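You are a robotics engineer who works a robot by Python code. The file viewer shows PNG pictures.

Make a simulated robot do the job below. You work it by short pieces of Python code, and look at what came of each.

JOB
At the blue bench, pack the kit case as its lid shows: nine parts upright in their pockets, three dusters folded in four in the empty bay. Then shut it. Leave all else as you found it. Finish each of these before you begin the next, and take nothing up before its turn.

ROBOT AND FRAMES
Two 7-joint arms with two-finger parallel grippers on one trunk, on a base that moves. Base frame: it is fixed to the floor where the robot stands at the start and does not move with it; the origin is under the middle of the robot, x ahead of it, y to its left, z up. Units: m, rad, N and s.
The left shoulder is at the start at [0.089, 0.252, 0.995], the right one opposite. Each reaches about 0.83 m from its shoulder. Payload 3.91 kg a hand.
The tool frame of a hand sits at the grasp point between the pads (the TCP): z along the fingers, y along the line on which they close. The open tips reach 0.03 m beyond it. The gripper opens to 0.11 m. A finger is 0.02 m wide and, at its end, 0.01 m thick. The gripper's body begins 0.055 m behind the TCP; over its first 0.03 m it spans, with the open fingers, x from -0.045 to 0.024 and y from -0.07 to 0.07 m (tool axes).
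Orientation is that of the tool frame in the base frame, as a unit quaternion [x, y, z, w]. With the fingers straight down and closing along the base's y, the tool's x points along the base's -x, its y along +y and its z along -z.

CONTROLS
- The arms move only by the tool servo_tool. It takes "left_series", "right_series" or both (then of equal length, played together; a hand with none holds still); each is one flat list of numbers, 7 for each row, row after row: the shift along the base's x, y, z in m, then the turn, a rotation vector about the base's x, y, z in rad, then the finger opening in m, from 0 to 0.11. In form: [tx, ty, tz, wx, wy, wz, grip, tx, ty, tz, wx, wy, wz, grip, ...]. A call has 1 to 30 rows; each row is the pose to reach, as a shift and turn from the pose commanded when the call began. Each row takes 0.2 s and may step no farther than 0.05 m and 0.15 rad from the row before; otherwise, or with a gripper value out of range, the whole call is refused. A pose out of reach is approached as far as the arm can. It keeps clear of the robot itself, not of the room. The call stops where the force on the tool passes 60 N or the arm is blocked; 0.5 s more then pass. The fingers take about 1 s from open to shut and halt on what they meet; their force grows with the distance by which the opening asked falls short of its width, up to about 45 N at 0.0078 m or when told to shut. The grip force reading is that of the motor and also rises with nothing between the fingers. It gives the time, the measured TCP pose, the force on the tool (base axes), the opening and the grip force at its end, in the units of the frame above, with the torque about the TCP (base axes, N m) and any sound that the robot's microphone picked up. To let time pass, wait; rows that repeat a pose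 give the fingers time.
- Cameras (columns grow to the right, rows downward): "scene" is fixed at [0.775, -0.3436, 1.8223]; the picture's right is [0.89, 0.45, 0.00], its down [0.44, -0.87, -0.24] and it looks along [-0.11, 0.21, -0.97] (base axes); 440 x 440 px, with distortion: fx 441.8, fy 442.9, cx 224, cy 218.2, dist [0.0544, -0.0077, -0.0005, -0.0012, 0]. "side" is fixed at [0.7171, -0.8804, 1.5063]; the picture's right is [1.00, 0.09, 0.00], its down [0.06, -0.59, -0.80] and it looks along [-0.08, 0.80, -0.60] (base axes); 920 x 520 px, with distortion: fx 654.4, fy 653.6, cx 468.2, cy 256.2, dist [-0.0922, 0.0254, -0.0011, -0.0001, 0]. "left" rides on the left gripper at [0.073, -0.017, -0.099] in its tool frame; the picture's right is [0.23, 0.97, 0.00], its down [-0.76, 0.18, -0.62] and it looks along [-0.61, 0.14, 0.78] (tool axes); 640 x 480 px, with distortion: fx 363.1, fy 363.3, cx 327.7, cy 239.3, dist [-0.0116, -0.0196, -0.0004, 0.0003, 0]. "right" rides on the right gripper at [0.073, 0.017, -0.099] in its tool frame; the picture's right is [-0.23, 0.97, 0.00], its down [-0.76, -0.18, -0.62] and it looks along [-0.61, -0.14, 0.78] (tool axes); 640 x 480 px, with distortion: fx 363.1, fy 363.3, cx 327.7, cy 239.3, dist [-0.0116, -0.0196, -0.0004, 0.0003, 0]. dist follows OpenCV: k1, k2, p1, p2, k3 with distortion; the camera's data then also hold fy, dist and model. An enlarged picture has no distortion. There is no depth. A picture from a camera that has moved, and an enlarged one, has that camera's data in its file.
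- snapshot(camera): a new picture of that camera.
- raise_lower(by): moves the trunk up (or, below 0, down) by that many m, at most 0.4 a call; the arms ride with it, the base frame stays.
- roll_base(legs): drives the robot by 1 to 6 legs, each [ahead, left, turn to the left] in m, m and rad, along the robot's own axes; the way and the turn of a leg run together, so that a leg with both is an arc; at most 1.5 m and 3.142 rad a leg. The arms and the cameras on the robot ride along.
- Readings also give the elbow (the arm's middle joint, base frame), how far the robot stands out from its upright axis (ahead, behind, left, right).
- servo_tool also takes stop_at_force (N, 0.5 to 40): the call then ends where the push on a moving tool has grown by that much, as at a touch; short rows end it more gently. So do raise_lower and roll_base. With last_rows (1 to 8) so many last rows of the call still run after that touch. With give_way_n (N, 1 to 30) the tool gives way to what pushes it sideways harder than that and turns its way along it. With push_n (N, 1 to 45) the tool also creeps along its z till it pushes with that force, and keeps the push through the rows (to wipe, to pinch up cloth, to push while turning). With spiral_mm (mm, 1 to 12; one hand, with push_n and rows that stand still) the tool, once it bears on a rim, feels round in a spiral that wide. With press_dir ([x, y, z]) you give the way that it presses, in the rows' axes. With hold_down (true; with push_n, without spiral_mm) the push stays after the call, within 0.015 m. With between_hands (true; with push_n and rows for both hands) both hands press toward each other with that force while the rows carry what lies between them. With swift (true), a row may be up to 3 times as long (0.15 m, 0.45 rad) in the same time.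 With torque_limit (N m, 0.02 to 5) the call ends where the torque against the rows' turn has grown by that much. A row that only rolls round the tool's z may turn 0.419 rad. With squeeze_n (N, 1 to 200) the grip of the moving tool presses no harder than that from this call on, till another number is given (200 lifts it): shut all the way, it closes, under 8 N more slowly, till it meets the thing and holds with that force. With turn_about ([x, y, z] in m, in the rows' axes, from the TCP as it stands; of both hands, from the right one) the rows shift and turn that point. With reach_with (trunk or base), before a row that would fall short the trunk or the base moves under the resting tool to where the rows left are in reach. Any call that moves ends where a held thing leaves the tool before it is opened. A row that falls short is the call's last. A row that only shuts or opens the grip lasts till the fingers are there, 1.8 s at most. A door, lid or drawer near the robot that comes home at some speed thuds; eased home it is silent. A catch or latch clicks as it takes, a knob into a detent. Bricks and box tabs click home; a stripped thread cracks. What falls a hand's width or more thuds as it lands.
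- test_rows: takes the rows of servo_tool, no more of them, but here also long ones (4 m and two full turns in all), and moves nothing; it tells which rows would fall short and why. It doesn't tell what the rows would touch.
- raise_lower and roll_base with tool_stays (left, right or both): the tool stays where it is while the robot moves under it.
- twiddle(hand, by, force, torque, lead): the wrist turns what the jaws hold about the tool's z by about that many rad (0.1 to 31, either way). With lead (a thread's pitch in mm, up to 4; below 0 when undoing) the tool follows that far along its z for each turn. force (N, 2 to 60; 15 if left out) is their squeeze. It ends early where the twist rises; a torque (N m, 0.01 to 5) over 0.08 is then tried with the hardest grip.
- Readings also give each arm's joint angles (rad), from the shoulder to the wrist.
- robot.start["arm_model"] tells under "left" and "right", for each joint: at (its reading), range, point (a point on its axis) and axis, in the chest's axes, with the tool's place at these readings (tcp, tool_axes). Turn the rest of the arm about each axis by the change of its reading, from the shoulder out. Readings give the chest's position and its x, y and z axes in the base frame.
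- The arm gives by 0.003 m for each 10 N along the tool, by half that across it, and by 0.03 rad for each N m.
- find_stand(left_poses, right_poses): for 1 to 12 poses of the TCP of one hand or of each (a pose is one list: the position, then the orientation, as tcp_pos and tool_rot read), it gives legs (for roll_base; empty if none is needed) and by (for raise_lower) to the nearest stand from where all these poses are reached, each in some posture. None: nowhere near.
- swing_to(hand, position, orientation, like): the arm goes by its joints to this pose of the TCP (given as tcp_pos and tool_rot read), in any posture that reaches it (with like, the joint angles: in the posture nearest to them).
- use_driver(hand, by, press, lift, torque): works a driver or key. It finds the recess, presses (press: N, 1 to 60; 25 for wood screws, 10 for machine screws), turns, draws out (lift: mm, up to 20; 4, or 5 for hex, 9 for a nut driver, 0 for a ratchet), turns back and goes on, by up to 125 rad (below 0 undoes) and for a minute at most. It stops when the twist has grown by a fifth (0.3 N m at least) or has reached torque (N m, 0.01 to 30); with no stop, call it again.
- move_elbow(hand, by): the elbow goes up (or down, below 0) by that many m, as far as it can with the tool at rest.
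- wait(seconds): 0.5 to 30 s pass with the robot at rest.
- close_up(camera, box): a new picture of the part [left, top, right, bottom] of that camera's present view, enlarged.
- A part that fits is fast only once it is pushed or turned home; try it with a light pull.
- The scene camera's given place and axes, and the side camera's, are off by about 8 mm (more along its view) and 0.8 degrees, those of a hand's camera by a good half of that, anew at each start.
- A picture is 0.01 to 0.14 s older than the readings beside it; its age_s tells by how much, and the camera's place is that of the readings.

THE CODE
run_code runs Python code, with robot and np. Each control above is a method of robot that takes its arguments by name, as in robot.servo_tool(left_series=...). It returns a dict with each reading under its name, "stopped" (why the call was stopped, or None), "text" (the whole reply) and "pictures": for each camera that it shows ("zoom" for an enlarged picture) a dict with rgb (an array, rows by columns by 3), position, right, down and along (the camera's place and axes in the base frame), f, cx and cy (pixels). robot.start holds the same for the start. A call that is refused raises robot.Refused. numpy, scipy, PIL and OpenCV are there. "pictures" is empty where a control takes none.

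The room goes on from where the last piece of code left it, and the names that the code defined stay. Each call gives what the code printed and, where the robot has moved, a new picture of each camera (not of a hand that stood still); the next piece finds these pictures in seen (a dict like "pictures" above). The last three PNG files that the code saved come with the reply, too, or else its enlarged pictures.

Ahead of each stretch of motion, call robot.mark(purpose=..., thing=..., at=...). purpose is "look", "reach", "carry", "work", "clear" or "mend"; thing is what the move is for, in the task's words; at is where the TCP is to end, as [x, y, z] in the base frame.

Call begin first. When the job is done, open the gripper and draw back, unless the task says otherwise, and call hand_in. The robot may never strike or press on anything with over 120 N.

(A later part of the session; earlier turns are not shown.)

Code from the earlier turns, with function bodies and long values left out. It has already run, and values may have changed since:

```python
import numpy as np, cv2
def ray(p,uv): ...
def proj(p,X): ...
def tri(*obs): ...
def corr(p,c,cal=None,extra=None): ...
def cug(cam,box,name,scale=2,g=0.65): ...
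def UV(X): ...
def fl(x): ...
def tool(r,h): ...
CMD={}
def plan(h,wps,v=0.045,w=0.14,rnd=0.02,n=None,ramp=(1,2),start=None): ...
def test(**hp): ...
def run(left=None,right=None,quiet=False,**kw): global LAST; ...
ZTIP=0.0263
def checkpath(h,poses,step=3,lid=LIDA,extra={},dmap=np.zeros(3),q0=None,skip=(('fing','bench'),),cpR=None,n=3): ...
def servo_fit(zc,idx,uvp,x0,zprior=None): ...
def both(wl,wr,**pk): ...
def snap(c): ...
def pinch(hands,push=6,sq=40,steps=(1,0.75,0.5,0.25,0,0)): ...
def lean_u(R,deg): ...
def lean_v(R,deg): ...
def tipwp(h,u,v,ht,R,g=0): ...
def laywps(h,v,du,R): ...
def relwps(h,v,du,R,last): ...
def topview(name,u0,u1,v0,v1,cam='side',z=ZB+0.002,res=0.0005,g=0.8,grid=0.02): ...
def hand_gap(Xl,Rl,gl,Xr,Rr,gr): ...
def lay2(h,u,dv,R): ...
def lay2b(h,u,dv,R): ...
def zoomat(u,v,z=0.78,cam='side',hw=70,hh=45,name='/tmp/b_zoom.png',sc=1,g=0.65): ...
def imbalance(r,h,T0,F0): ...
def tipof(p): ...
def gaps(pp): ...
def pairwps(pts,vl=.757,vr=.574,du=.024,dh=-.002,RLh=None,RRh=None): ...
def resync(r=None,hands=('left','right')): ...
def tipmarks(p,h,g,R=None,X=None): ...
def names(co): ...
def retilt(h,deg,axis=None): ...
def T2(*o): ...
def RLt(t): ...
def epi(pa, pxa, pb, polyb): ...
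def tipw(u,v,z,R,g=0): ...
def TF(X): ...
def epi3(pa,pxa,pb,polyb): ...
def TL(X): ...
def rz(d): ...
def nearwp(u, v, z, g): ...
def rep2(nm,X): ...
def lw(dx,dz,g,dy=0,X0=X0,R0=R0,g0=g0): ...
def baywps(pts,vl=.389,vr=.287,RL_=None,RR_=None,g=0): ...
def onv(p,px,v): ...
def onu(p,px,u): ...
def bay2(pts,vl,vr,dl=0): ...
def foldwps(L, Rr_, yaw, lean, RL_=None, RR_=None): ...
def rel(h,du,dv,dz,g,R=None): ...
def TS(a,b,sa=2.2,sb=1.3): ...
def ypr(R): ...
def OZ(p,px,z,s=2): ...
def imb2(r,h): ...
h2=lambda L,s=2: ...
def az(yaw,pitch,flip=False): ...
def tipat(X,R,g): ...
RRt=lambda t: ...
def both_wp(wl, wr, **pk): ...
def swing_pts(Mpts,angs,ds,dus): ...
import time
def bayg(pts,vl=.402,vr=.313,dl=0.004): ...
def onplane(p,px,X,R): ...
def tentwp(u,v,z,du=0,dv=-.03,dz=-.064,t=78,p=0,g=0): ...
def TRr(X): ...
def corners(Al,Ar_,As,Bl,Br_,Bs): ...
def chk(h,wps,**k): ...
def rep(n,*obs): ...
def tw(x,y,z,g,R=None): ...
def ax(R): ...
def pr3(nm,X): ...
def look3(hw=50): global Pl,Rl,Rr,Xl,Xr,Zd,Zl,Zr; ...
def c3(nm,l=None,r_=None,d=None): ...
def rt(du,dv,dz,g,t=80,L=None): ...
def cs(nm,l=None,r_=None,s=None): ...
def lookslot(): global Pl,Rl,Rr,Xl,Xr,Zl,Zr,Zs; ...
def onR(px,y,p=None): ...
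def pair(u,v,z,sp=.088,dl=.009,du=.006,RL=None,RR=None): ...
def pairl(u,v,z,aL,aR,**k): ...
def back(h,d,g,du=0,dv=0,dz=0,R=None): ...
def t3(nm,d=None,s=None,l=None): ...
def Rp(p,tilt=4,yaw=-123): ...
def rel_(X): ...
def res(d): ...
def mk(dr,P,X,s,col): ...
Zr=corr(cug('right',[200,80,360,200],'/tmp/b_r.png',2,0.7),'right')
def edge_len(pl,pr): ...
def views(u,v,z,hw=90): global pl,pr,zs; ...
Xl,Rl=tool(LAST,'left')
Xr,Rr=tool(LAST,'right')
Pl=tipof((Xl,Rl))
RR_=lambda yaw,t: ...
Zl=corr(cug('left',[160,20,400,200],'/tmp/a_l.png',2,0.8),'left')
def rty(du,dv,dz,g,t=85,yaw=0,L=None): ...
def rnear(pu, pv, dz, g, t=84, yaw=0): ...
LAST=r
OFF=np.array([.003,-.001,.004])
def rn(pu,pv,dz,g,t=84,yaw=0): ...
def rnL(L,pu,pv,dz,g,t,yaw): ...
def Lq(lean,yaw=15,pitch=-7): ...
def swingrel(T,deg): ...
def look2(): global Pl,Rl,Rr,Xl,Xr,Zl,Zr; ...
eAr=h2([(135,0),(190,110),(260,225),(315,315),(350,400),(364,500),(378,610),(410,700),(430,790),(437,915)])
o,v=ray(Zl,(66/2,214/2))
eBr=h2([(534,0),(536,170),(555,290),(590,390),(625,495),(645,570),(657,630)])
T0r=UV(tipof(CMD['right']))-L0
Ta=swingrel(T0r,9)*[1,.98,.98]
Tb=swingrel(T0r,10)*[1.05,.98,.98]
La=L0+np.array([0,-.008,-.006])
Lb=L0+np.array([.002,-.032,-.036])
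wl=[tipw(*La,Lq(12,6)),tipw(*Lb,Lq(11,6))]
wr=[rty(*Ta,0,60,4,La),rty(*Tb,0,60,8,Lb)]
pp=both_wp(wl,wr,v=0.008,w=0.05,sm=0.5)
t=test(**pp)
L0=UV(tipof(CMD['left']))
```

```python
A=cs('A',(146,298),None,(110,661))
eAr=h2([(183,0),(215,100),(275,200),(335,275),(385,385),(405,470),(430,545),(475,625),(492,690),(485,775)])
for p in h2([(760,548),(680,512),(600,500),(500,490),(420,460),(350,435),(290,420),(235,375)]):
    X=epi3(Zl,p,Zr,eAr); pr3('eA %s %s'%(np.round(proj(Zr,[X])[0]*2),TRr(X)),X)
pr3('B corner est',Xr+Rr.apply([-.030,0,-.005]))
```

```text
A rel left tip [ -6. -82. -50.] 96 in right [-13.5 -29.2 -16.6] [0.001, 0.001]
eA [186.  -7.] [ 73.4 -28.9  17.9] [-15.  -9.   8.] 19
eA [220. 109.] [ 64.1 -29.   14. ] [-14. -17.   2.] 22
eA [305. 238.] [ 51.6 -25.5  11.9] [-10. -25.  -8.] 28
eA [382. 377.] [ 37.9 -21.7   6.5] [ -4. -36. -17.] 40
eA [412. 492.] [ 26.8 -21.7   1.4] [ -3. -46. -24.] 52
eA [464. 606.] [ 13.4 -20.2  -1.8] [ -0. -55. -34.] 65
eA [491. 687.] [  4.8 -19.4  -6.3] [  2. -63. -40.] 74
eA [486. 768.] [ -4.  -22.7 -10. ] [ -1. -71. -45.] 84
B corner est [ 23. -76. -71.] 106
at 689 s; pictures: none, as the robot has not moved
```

```python
rows=[back('right',.005,0),back('right',.011,0),back('right',.012,.005),back('right',.016,.005),back('right',.026,.005),back('right',.038,.005),back('right',.048,.008),back('right',.054,.02,du=-.003)]
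print([int(1000*hand_gap(*CMD['left'],*p)[0]) for p in rows],[int(1000*np.linalg.norm(tipof(p)-tipof(CMD['left']))) for p in rows]); t=test(right=rows); assert 'every row' in t
checkpath('right',rows,step=30)
robot.mark(purpose='work',thing='lay the two flaps of the pink duster together',at=fl(rows[-1][0]))
r=run(right=rows); time.sleep(1.5)
look2()
Zs=zoomat(.20,.33,.87,'scene',30,30,'/tmp/c_s.png',2,0.7)
```

```text
[22, 26, 26, 29, 36, 45, 52, 56] [71, 72, 72, 73, 76, 81, 87, 89]
0 [204. 318. 891.] e0.000 m0.63 el [-0.02 -0.04  0.97] [('fing-case', 75), ('body-case', 78), ('body-bench', 113)]
7 [207. 276. 915.] e0.000 m0.65 el [-0.03 -0.05  0.99] [('fing-case', 93), ('body-case', 101), ('body-bench', 137)]
t=690.6 stopped=None
  right uvz [206.9 275.4 915.4] ypr [-81.9 -60.3  -0.1] w 0.0199 gf 0.0 F [-1.2, -0.1, 0.2] q [ 1.36  1.07 -0.89  1.85 -0.93  1.19 -1.21] el [-0.03 -0.05  0.99]
   > right joints allow a turn about the tool's z of: [4.887, -1.92]
at 691 s; pictures: scene, right, side, a_l.png, b_r.png, c_s.png
```

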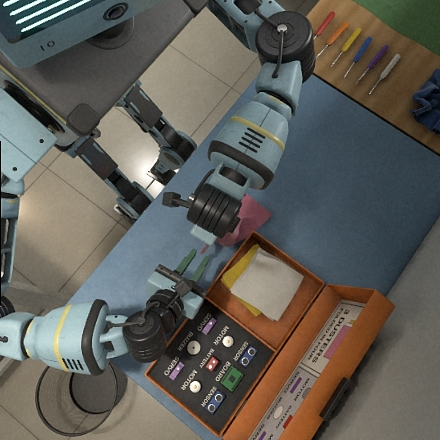

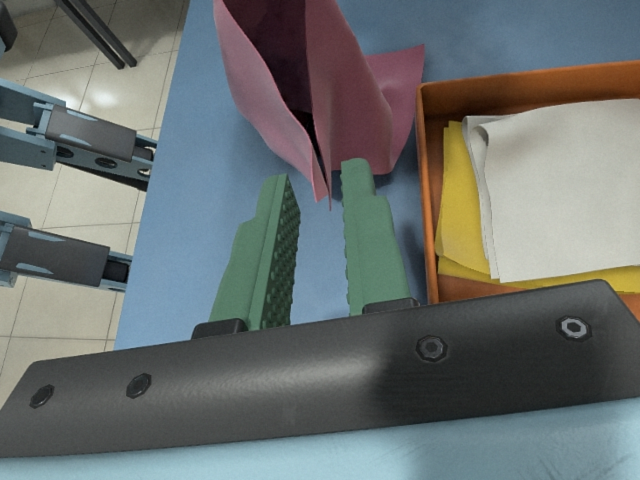

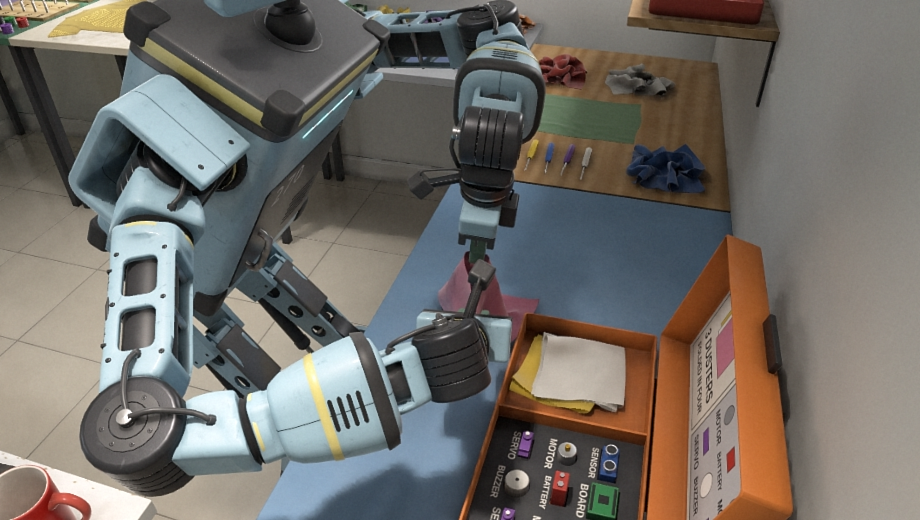

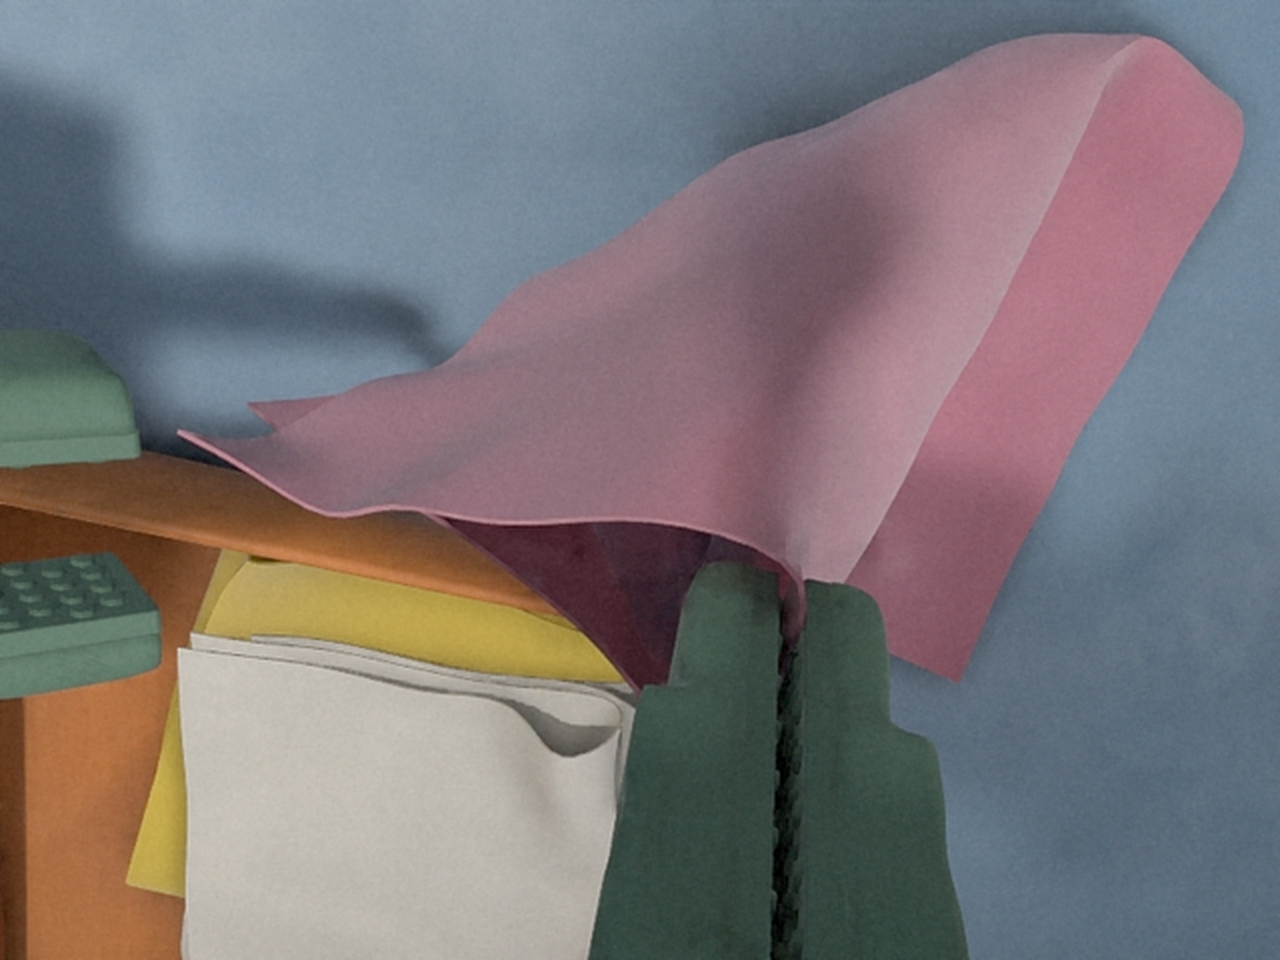

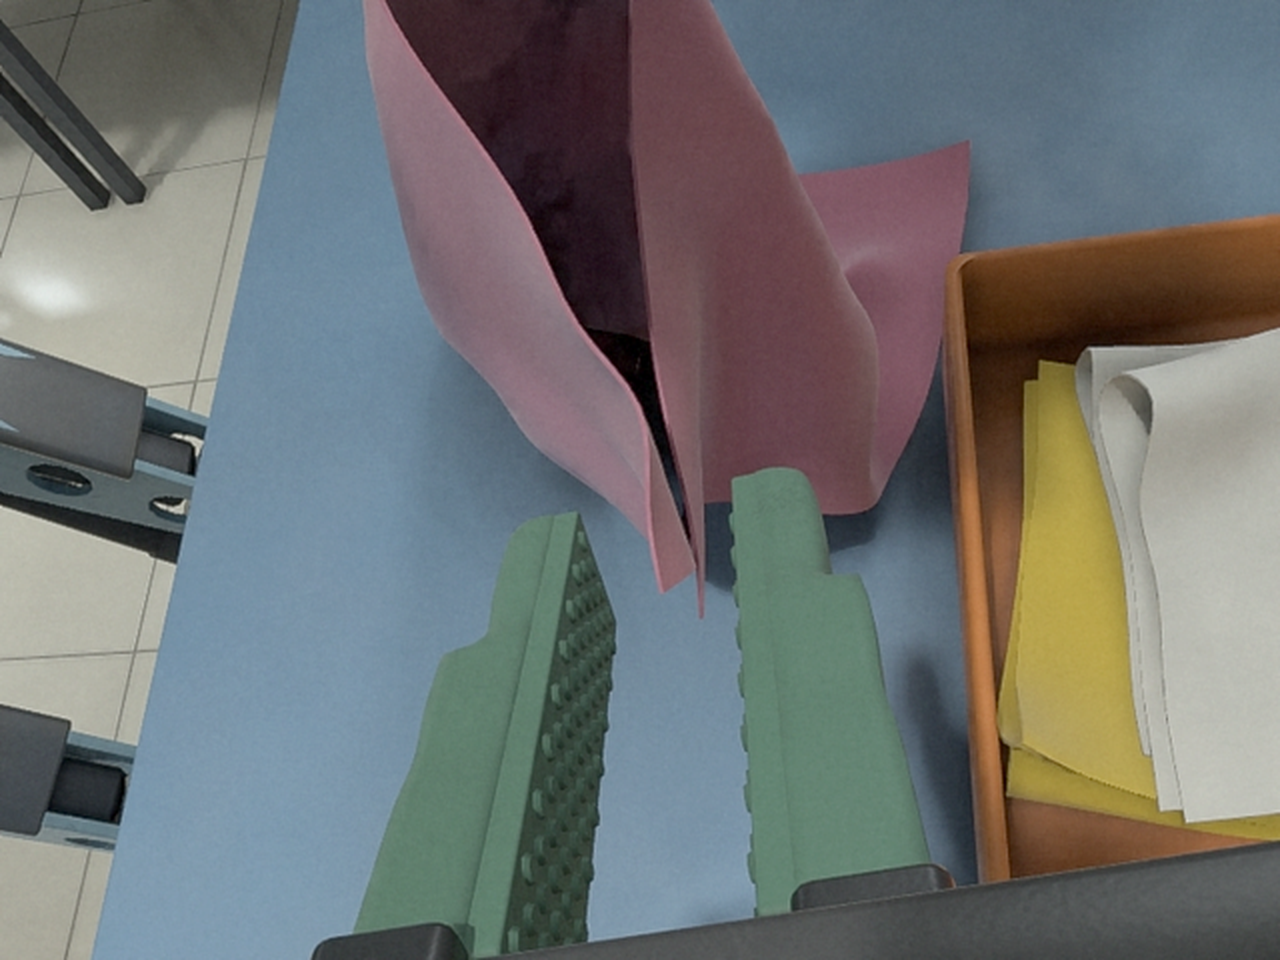

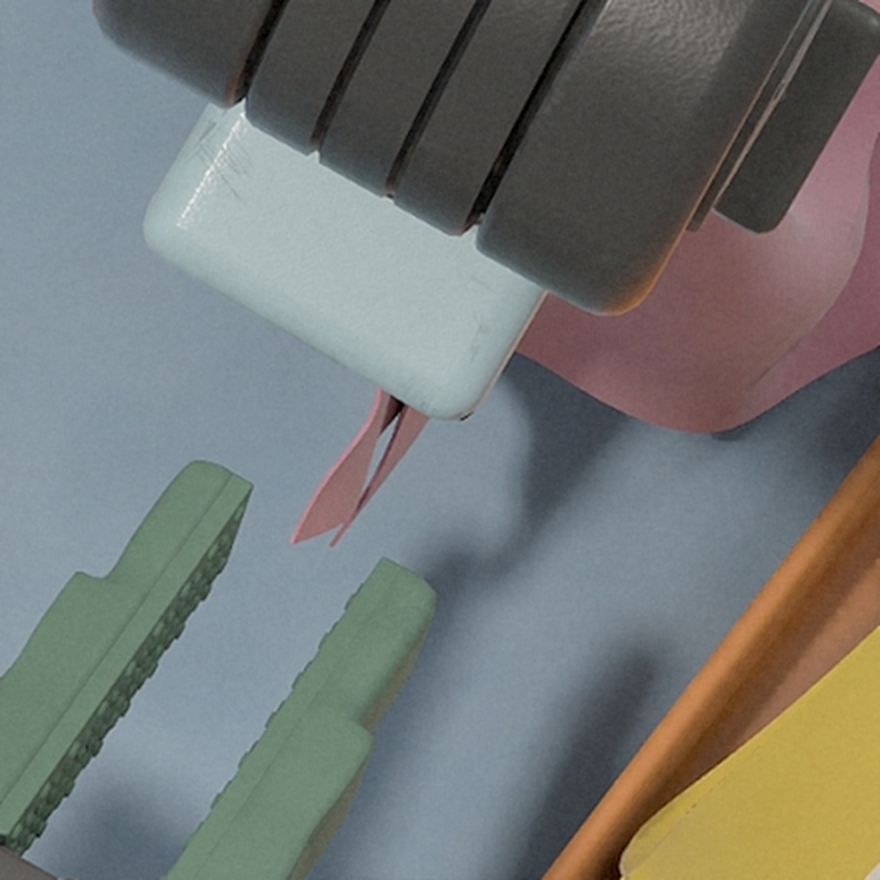

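```python
A=cs('A',(178,432),(663,591),(292,542)); B=cs('B',(248,403),(701,617),(332,546))
A=cs('A lr',(178,432),(663,591),None); B=cs('B lr',(248,403),(701,617),None)
eAr=h2([(385,0),(440,90),(490,160),(535,225),(565,305),(600,355),(635,400),(648,470),(653,540),(663,591)])
for p in h2([(680,524),(600,520),(500,524),(410,508),(340,517),(280,490),(230,460)]):
    X=epi3(Zl,p,Zr,eAr); pr3('eA %s %s'%(np.round(proj(Zr,[X])[0]*2),TRr(X)),X)
eBr=h2([(630,0),(630,130),(640,240),(650,340),(665,420),(685,500),(696,560),(701,617)])
for p in h2([(635,690),(580,630),(530,585),(480,545),(435,515)]):
    X=epi3(Zl,p,Zr,eBr); pr3('eB %s %s'%(np.round(proj(Zr,[X])[0]*2),TRr(X)),X)
pr3('near top corner',tri((Zl,(138/2,458/2)),(Zr,(577/2,513/2)))[0]); pr3('told',Xr+Rr.apply([.01,-.01,ZTIP]))
```

```text
A rel left tip [ 13. -77. -54.] 95 in right [-15.9  -7.7  41.1] [0.0013, 0.0021, 0.0019]
B rel left tip [ 15. -72. -77.] 106 in right [-33.1  -5.3  57.2] [0.0013, 0.002, 0.0017]
A lr rel left tip [ 14. -78. -55.] 96 in right [-17.   -6.8  40.9] [0.0013, 0.0013]
B lr rel left tip [ 15. -72. -78.] 107 in right [-34.2  -4.5  57.2] [0.0014, 0.0014]
eA [416.  51.] [ 60.8 -23.1  71.3] [-11. -16.  -2.] 20
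eA [481. 148.] [ 47.2 -18.   69.7] [ -5. -23. -13.] 27
eA [543. 247.] [ 33.4 -12.3  63.7] [  2. -34. -22.] 41
eA [606. 364.] [15.2 -7.4 60.1] [  9. -46. -36.] 59
eA [639. 420.] [ 7.9 -3.8 53.2] [ 14. -55. -39.] 69
eA [649. 489.] [-1.7 -4.5 48.6] [ 14. -64. -45.] 79
eA [655. 551.] [-10.8  -5.8  45.1] [ 14. -71. -51.] 89
eB [630.  64.] [51.9  5.8 75.1] [ 17. -13. -12.] 25
eB [633. 165.] [39.   2.7 74.2] [ 15. -21. -23.] 34
eB [641. 248.] [27.5  0.9 72.8] [ 15. -28. -32.] 45
eB [649. 325.] [16.2 -0.8 70.9] [ 14. -35. -41.] 56
eB [659. 389.] [ 6.  -1.5 68.9] [ 14. -42. -49.] 66
near top corner [  8. -78. -29.] 83
told [ 11. -78. -24.] 82
at 691 s; pictures: none, as the robot has not moved
```

```python
cs('B bulge',None,(870,509),(712,432))
sB=[(x/2,y/2) for x,y in [(520,350),(580,385),(650,420),(712,432),(760,415),(830,370),(879,345)]]
for p in h2([(715,501),(780,508),(840,514),(880,490),(900,440)]):
    pr3('lowB',epi3(Zr,p,Zs,sB))
sA=h2([(663,591),(692,570),(640,530),(585,483),(530,440),(490,385),(440,330)])
for p in h2([(275,432),(340,395),(420,372),(460,350),(520,285),(620,235),(730,155)]):
    pr3('lowA',epi3(Zl,p,Zr,sA))
for t_ in (68,74,80):
    print(t_,[int(1000*hand_gap(*CMD['left'],*rty(du,dv,dz,g,t_,10))[0]) for du,dv,dz,g in ((.012,-.010,-.088,.06),(.015,-.025,-.078,.02),(.018,-.043,-.062,.01))])
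    checkpath('right',[rty(.012,-.010,-.088,.06,t_,10)],1)
```

```text
B bulge rel left tip [  44.  -11. -144.] 151 in right [-63.6  32.  138.7] [0.0023, 0.0023]
lowB [  11.  -23. -115.] 118
lowB [  25.  -20. -127.] 131
lowB [  38.  -12. -144.] 150
lowB [  48.   20. -186.] 193
lowB [  53.   20. -161.] 171
lowA [ 15. -67. -68.] 97
lowA [ 11. -60. -83.] 103
lowA [-11. -47. -37.] 61
lowA [-13. -43. -42.] 61
lowA [  -3.  -31. -139.] 143
lowA [ -13.   -8. -182.] 183
lowA [ -33.   27. -253.] 257
68 [29, 37, 48]
0 [198. 346. 857.] e0.000 m0.70 el [-0.02 -0.02  0.94] [('fing-case', 37), ('body-case', 37), ('body-bench', 69)]
74 [46, 52, 59]
0 [198. 345. 855.] e0.000 m0.75 el [-0.02 -0.01  0.92] [('body-case', 29), ('fing-case', 36), ('wrist-case', 54)]
80 [63, 67, 60]
0 [198. 344. 852.] e0.000 m0.80 el [-0.03 -0.01  0.91] [('body-case', 22), ('wrist-case', 32), ('fing-case', 36)]
at 691 s; pictures: none, as the robot has not moved
```

```python
def rc(pu,pv,dz,g,t,yaw): return rty(pu+OFF[0],pv+OFF[1],dz+OFF[2],g,t,yaw)
wr=[rc(.016,-.064,-.056,.028,62,9),rc(.018,-.050,-.064,.024,63,10),rc(.030,-.036,-.070,.016,64,16)]
pr_=plan('right',wr,v=0.008,w=0.06,rnd=0.008)
print(len(pr_),[int(1000*hand_gap(*CMD['left'],*p)[0]) for p in pr_]); t=test(right=pr_); print(t); assert 'every row' in t
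checkpath('right',pr_,step=30)
robot.mark(purpose='reach',thing='two corners of the pink duster',at=fl(pr_[-1][0]))
r=run(right=pr_); time.sleep(1)
def look4():
    global Xl,Rl,Xr,Rr,Zl,Zr,Zs,Pl
    Xl,Rl=tool(LAST,'left'); Xr,Rr=tool(LAST,'right'); Pl=tipof((Xl,Rl))
    p=snap('left'); q=proj(p,[Xr+Rr.apply([-0.005,0,0.005])])[0]
    b=[max(q[0]-90,0),max(q[1]-75,0)]; Zl=corr(cug('left',fl([b[0],b[1],b[0]+200,b[1]+150]),'/tmp/a_l.png',2,0.7),'left')
    Zr=corr(cug('right',[170,70,470,295],'/tmp/b_r.png',2,0.7),'right')
    t=UV(Xr+Rr.apply([-.005,0,0.0])); Zs=zoomat(*t,'scene',22,22,'/tmp/c_s.png',2,0.7)
look4()
```

```text
9 [55, 53, 50, 47, 44, 40, 37, 35, 35]
every row is in reach
0 [206. 280. 911.] e0.000 m0.66 el [-0.03 -0.05  0.99] [('fing-case', 89), ('body-case', 97), ('body-bench', 133)]
8 [221. 320. 881.] e0.000 m0.74 el [ 0.01 -0.01  0.95] [('fing-case', 58), ('body-case', 61), ('body-bench', 97)]
t=693.1 stopped=None
  right uvz [221.4 319.6 880.4] ypr [-74.  -64.    0.1] w 0.0157 gf 0.0 F [-1.2, -0.2, 0.1] q [ 1.38  0.88 -0.96  1.69 -0.93  1.26 -1.34] el [ 0.01 -0.01  0.96]
   > right joints allow a turn about the tool's z of: [5.061, -1.745]
at 694 s; pictures: scene, right, side, a_l.png, b_r.png, c_s.png
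```

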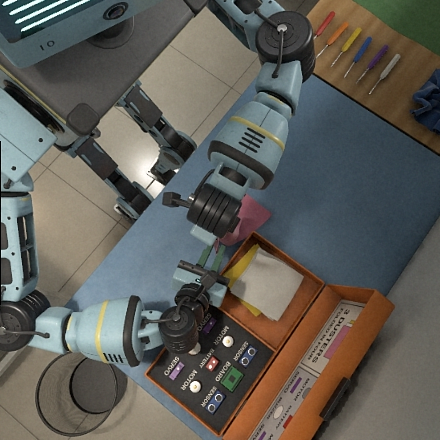

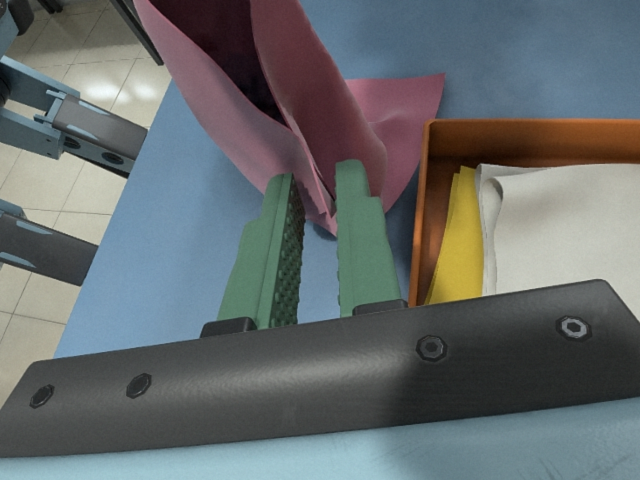

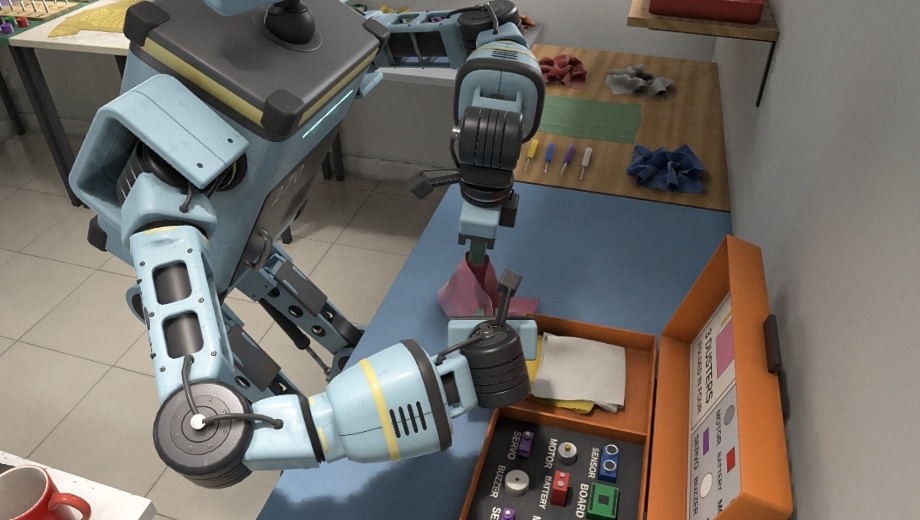

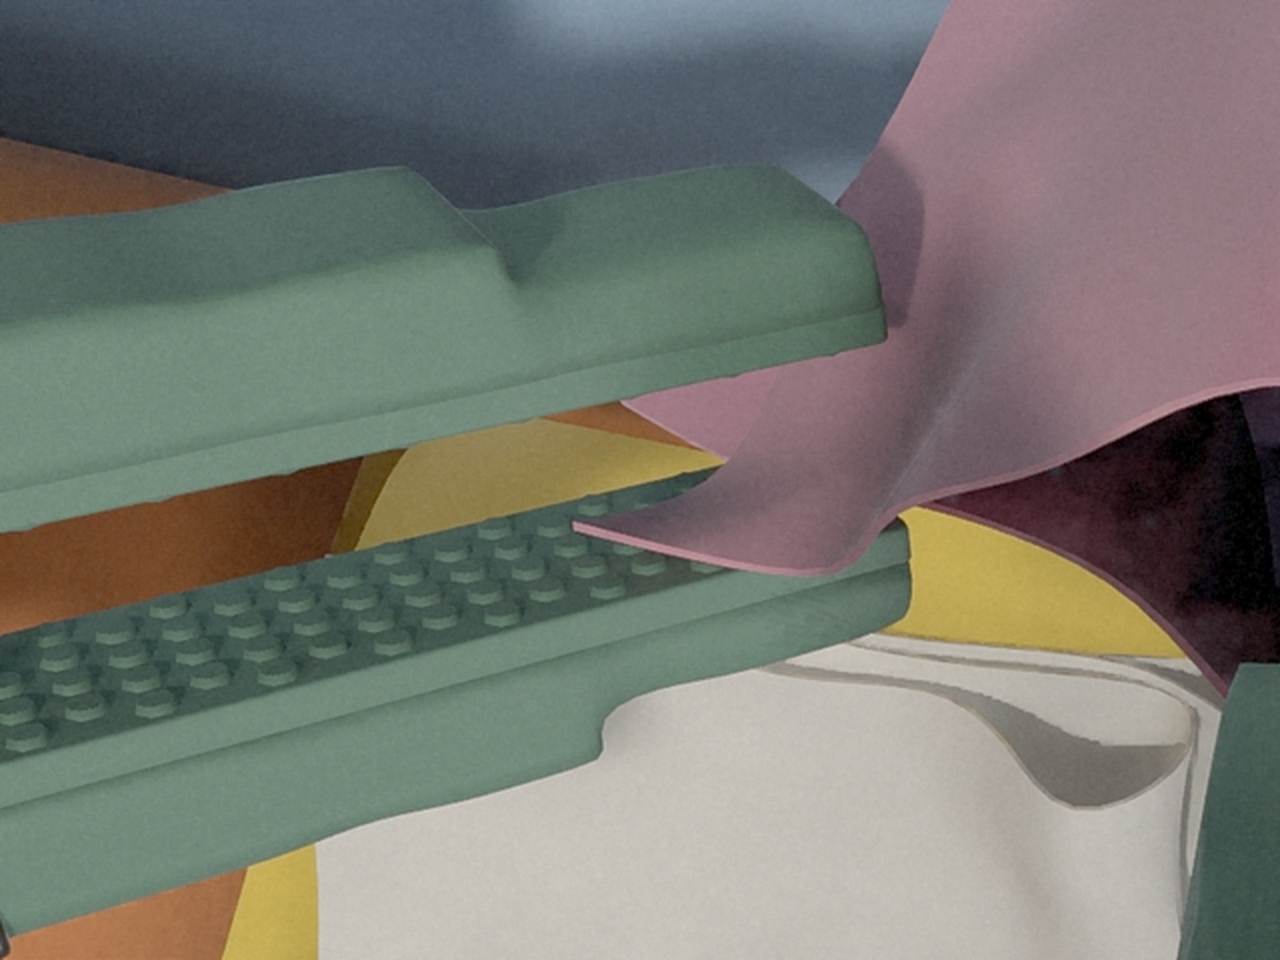

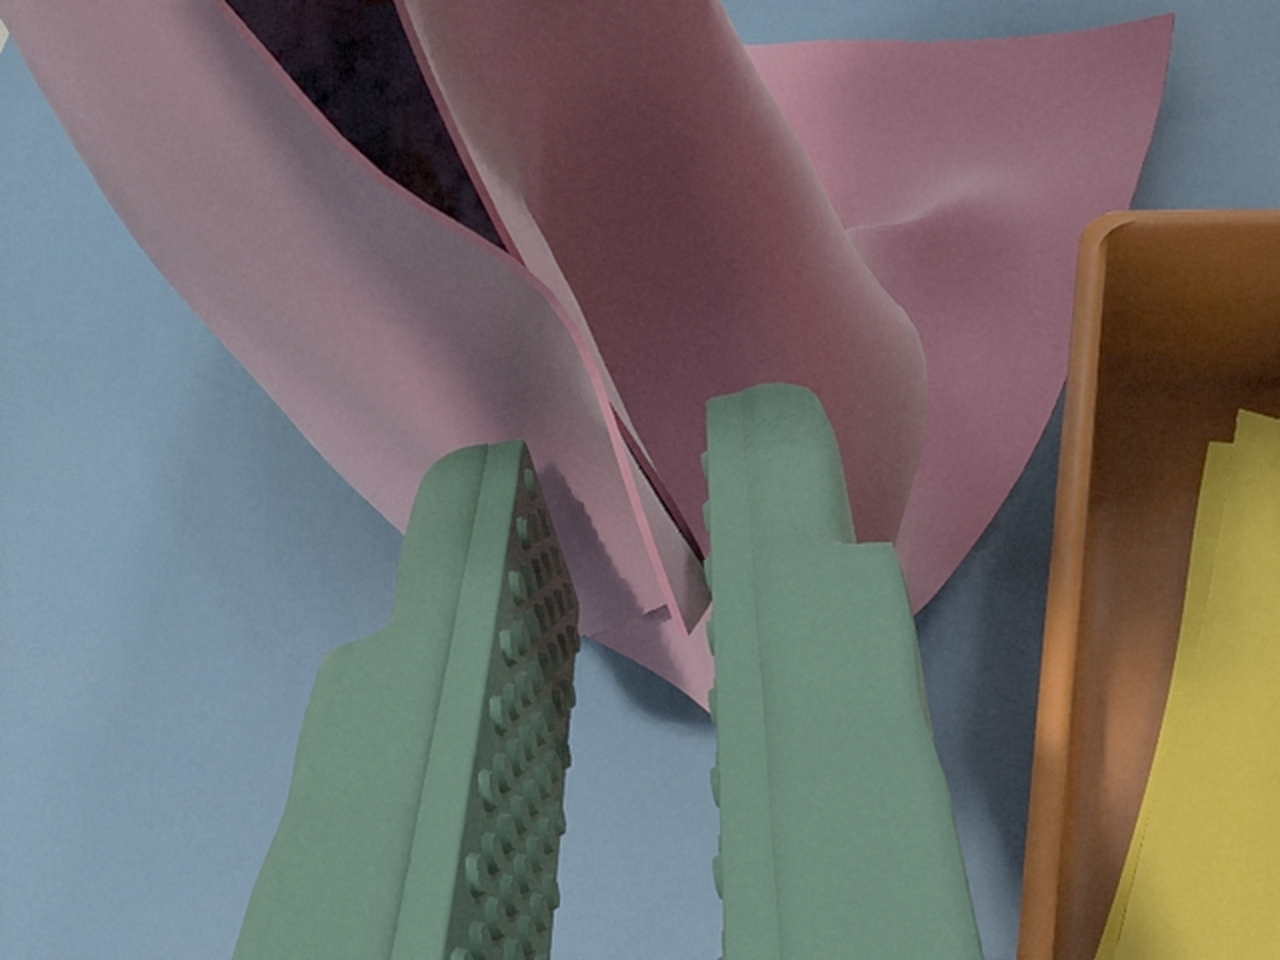

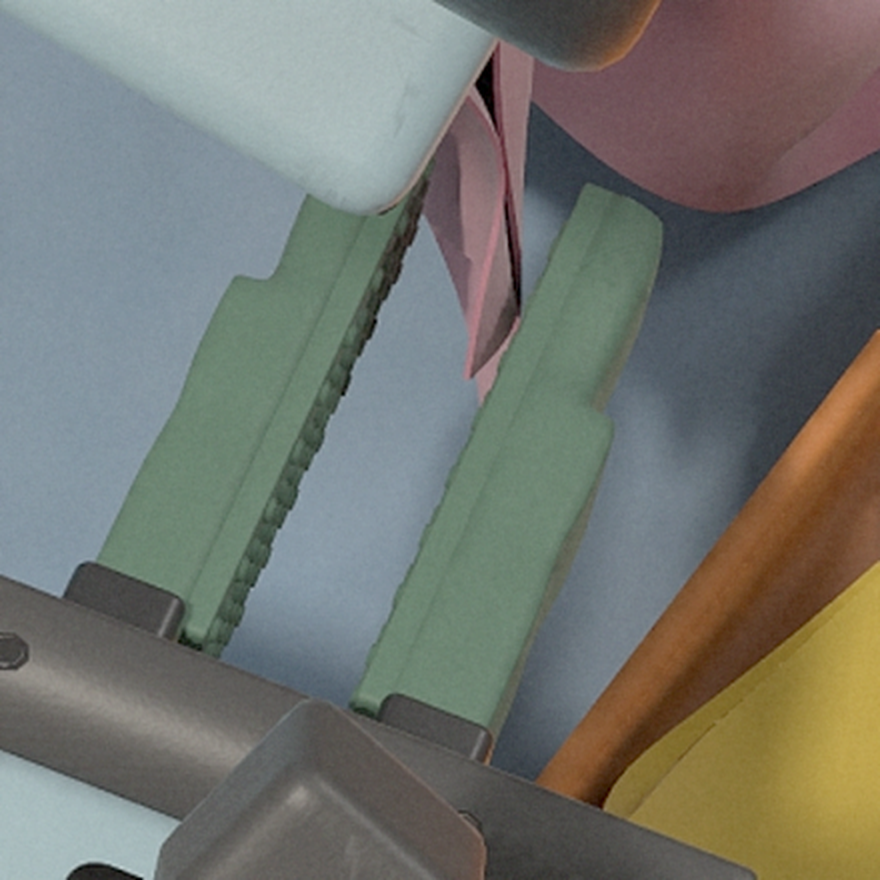

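```python
A=cs('A',(575,525),(690,634),(470,378)); A=cs('A lr',(575,525),(690,634),None)
o,v=ray(Zl,(620/2,401/2))
for z in (-.07,-.08,-.09):
    s=(Pl[2]+z-o[2])/v[2]; X=o+s*v; pr3('B edge ray %s %s %s'%(TRr(X),np.round(proj(Zr,[X])[0]*2),np.round(proj(Zs,[X])[0]*2)),X)
o,v=ray(Zl,(725/2,460/2))
for z in (-.06,-.07,-.08):
    s=(Pl[2]+z-o[2])/v[2]; X=o+s*v; pr3('B edge2 ray %s %s %s'%(TRr(X),np.round(proj(Zr,[X])[0]*2),np.round(proj(Zs,[X])[0]*2)),X)
eAr=h2([(220,0),(300,100),(390,185),(480,235),(545,290),(590,365),(630,470),(660,555),(690,634)])
for p in h2([(1200,395),(1100,445),(1000,482),(915,503),(860,558),(800,573),(700,555)]):
    X=epi3(Zl,p,Zr,eAr); pr3('eA %s %s'%(np.round(proj(Zr,[X])[0]*2),TRr(X)),X)
eBr=h2([(400,0),(450,130),(500,235),(560,330),(612,410),(660,495),(705,562)])
for p in h2([(1225,690),(1150,610),(1050,548),(935,503)]):
    X=epi3(Zl,p,Zr,eBr); pr3('eB %s %s'%(np.round(proj(Zr,[X])[0]*2),TRr(X)),X)
```

```text
A rel left tip [ 41. -56. -57.] 90 in right [-1.   2.4  4.1] [0.0017, 0.0023, 0.0024]
A lr rel left tip [ 42. -56. -58.] 91 in right [-2.3  3.5  3.8] [0.0015, 0.0015]
B edge ray [-11.6  -3.5  11. ] [628. 696.] [436. 386.] [ 35. -56. -70.] 96
B edge ray [-21.4   1.   13.8] [699. 748.] [469. 431.] [ 39. -56. -80.] 105
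B edge ray [-31.2   5.5  16.6] [763. 795.] [502. 475.] [ 44. -57. -90.] 115
B edge2 ray [ 1.4 -2.4 14.9] [605. 553.] [474. 297.] [ 33. -47. -60.] 83
B edge2 ray [-8.2  2.4 18. ] [682. 610.] [511. 340.] [ 38. -47. -70.] 92
B edge2 ray [-17.8   7.2  21.2] [752. 661.] [548. 383.] [ 43. -47. -80.] 102
eA [221.  -2.] [ 48.4 -22.7  33.1] [  3. -17. -26.] 31
eA [251.  40.] [ 46.3 -19.4  26.3] [  9. -23. -25.] 35
eA [351. 149.] [ 37.5 -13.8  22.6] [ 16. -28. -31.] 45
eA [590. 367.] [13.8 -0.9 25.9] [ 30. -32. -54.] 69
eA [580. 349.] [18.9 -0.  18.7] [ 32. -35. -46.] 66
eA [601. 396.] [16.4  1.3 14.6] [ 35. -40. -46.] 70
eA [648. 522.] [ 6.5  2.9 10. ] [ 39. -47. -53.] 81
eB [431. -62.] [49.2 -4.2 30.7] [ 22. -13. -24.] 35
eB [408. -13.] [46.7 -6.8 28.7] [ 20. -17. -25.] 36
eB [448. 126.] [36.4 -6.7 26.8] [ 22. -23. -34.] 46
eB [560. 330.] [17.7 -2.6 26. ] [ 28. -30. -50.] 65
at 694 s; pictures: none, as the robot has not moved
```

```python
wr=[rc(.018,-.040,-.072,.040,64,10),rc(.012,-.008,-.096,.052,64,7)]
pr_=plan('right',wr,v=0.009,w=0.06,rnd=0.008)
print(len(pr_),[int(1000*hand_gap(*CMD['left'],*p)[0]) for p in pr_]); t=test(right=pr_); print(t); assert 'every row' in t
checkpath('right',pr_,step=30)
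assert min(hand_gap(*CMD['left'],*p)[0] for p in pr_)>.010
robot.mark(purpose='work',thing='even the two corners of the pink duster',at=fl(pr_[-1][0]))
r=run(right=pr_); time.sleep(1)
def look5():
    global Xl,Rl,Xr,Rr,Zl,Zr,Zs,Pl
    Xl,Rl=tool(LAST,'left'); Xr,Rr=tool(LAST,'right'); Pl=tipof((Xl,Rl))
    p=snap('left'); q=proj(p,[Xr+Rr.apply([-0.005,0,-0.015])])[0]
    b=[max(q[0]-120,0),max(q[1]-95,0)]; Zl=corr(cug('left',fl([b[0],b[1],b[0]+260,b[1]+195]),'/tmp/a_l.png',2,0.7),'left')
    Zr=corr(cug('right',[140,60,500,330],'/tmp/b_r.png',2,0.7),'right')
    t=UV(Xr+Rr.apply([-.005,0,-0.02])); Zs=zoomat(*t,'scene',25,25,'/tmp/c_s.png',2,0.7)
look5()
```

```text
8 [35, 37, 34, 30, 26, 23, 20, 19]
every row is in reach
0 [217. 319. 880.] e0.000 m0.78 el [ 0.   -0.02  0.96] [('fing-case', 57), ('body-case', 60), ('body-bench', 97)]
7 [200. 347. 855.] e0.000 m0.65 el [-0.01 -0.02  0.95] [('fing-case', 34), ('body-case', 40), ('body-bench', 71)]
t=695.6 stopped=None
  right uvz [199.5 346.1 855.1] ypr [-83.1 -63.9  -0.2] w 0.0511 gf 0.1 F [-1.0, -0.3, 0.5] q [ 1.27  0.92 -0.98  1.86 -1.04  1.   -1.22] el [-0.02 -0.02  0.95]
   > right joints allow a turn about the tool's z of: [5.236, -1.92]
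at 696 s; pictures: scene, right, side, a_l.png, b_r.png, c_s.png
```

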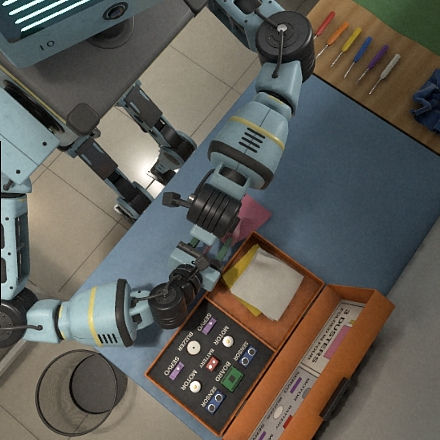

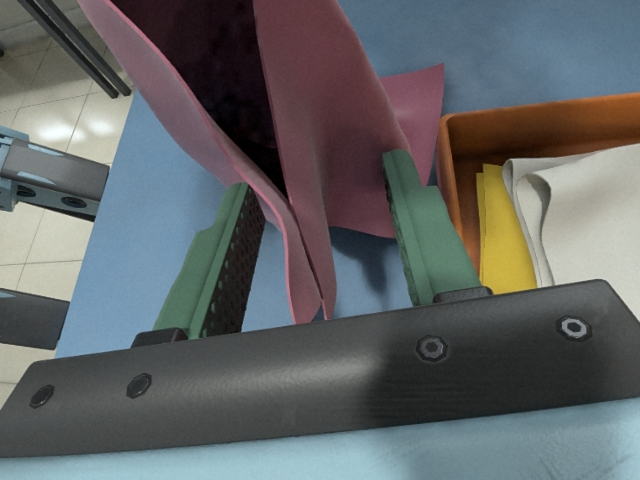

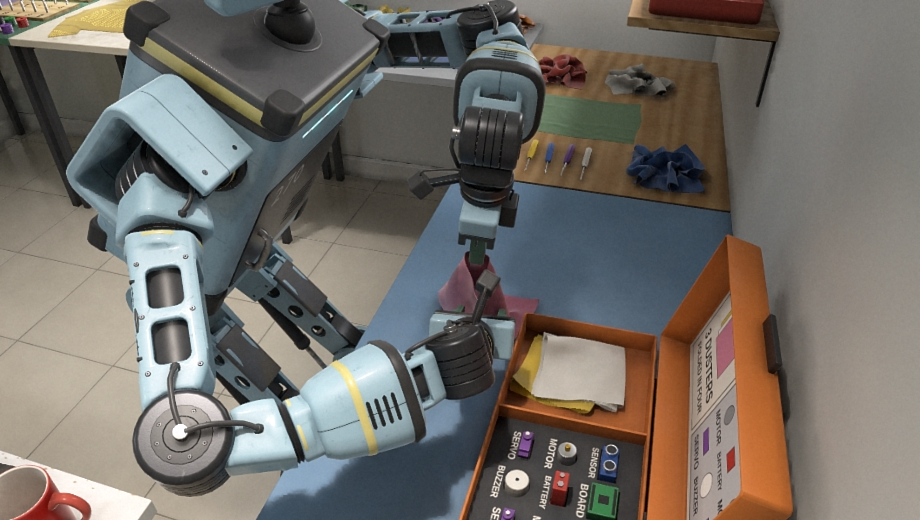

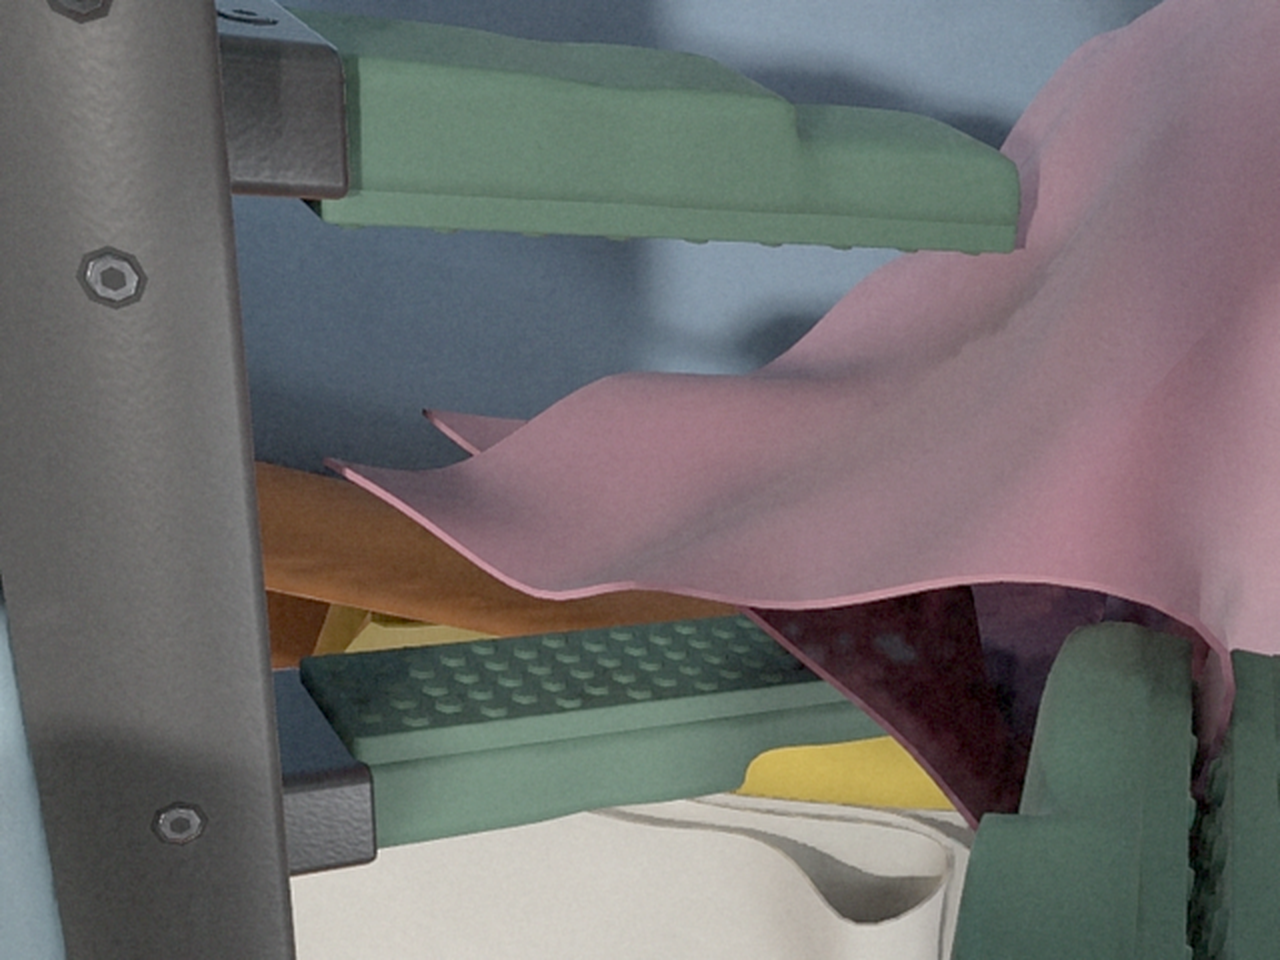

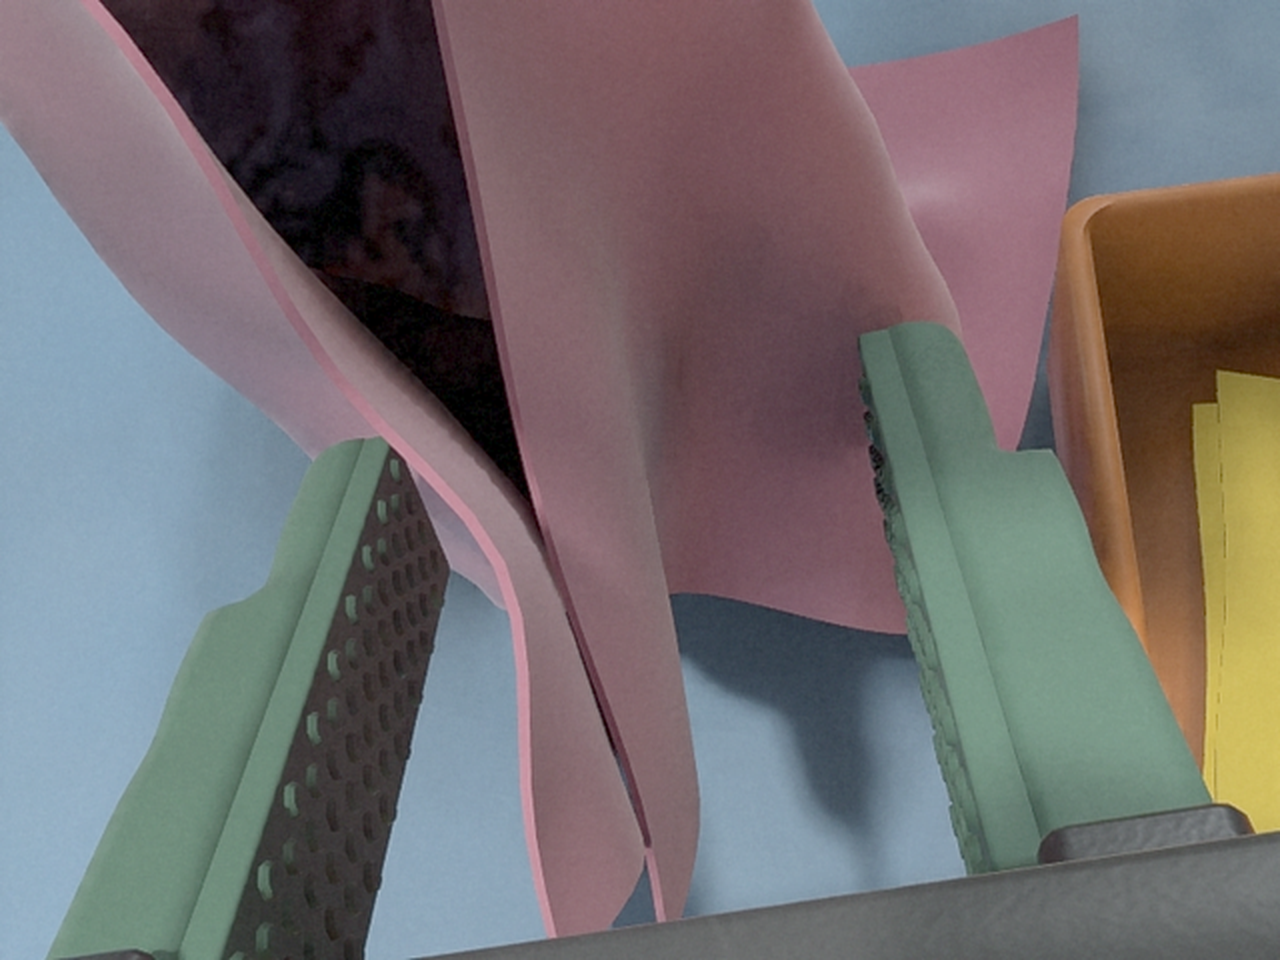

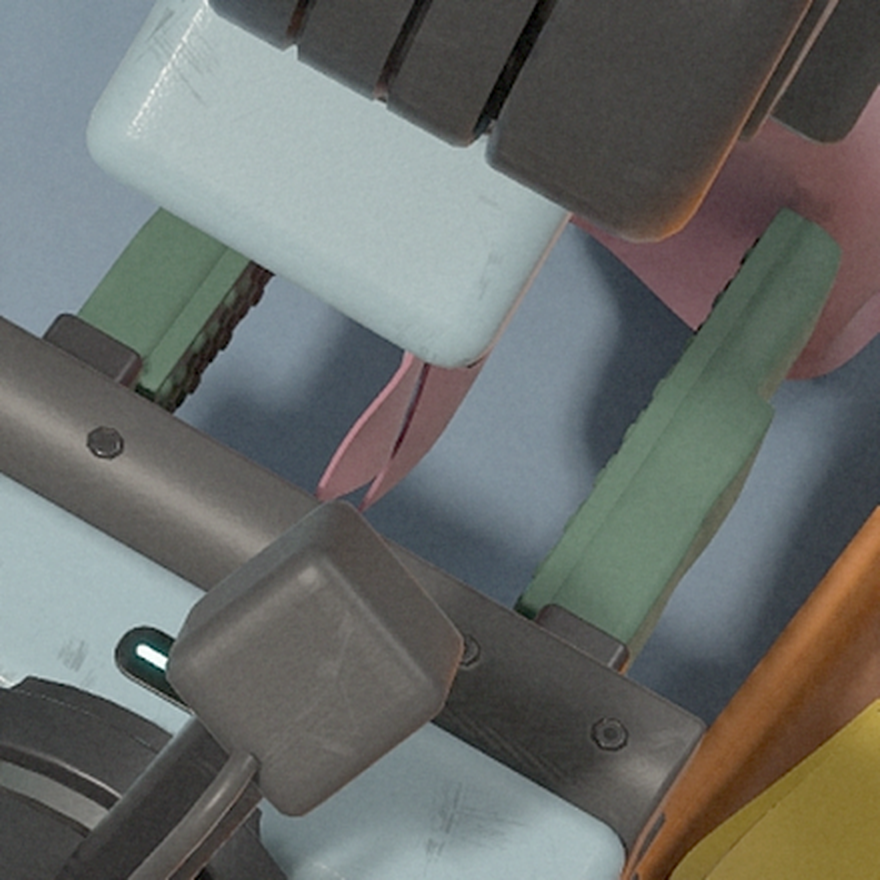

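```python
rows=[rc(.016,-.010,-.095,.066,64,9),rc(.016,-.008,-.096,.082,65,12),rc(.014,-.001,-.100,.086,66,15),rc(.012,.005,-.103,.086,66,16),rc(.010,.004,-.103,.074,66,16),rc(.007,.003,-.103,.062,66,15),rc(.005,.002,-.102,.050,66,14),rc(.004,.001,-.102,.040,66,13)]
rows=[list(p) for p in rows]
print([int(1000*hand_gap(*CMD['left'],*p)[0]) for p in rows]); t=test(right=rows); print(t); assert 'every row' in t
checkpath('right',rows,step=1,n=2)
assert min(hand_gap(*CMD['left'],*p)[0] for p in rows)>.009
r=run(right=rows); time.sleep(1)
look5()
```

```text
[20, 21, 19, 18, 18, 18, 19, 19]
every row is in reach
0 [205. 345. 856.] e0.000 m0.69 el [-0.01 -0.02  0.94] [('fing-case', 32), ('body-case', 38)]
1 [206. 348. 854.] e0.000 m0.74 el [-0.   -0.01  0.94] [('fing-case', 30), ('body-case', 34)]
2 [205. 355. 850.] e0.000 m0.78 el [ 0.   -0.    0.93] [('fing-case', 26), ('body-case', 28)]
3 [204. 361. 847.] e0.000 m0.79 el [0.01 0.   0.93] [('fing-case', 23), ('body-case', 25)]
4 [202. 360. 847.] e0.000 m0.78 el [0.01 0.   0.93] [('fing-case', 24), ('body-case', 26)]
5 [198. 359. 847.] e0.000 m0.76 el [ 0.   -0.    0.93] [('body-case', 27), ('fing-case', 28)]
6 [196. 358. 848.] e0.000 m0.74 el [-0.   -0.    0.93] [('body-case', 30), ('fing-case', 33)]
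7 [194. 356. 848.] e0.000 m0.72 el [-0.01 -0.01  0.93] [('body-case', 31), ('fing-case', 37)]
t=697.6 stopped=None
  right uvz [194.2 355.9 847.9] ypr [-76.9 -65.9   0.2] w 0.0392 gf 0.0 F [-1.0, -0.2, 0.1] q [ 1.27  0.86 -0.98  1.8  -1.    1.09 -1.31] el [-0.01 -0.01  0.93]
   > right joints allow a turn about the tool's z of: [5.236, -1.745]
at 698 s; pictures: scene, right, side, a_l.png, b_r.png, c_s.png
```

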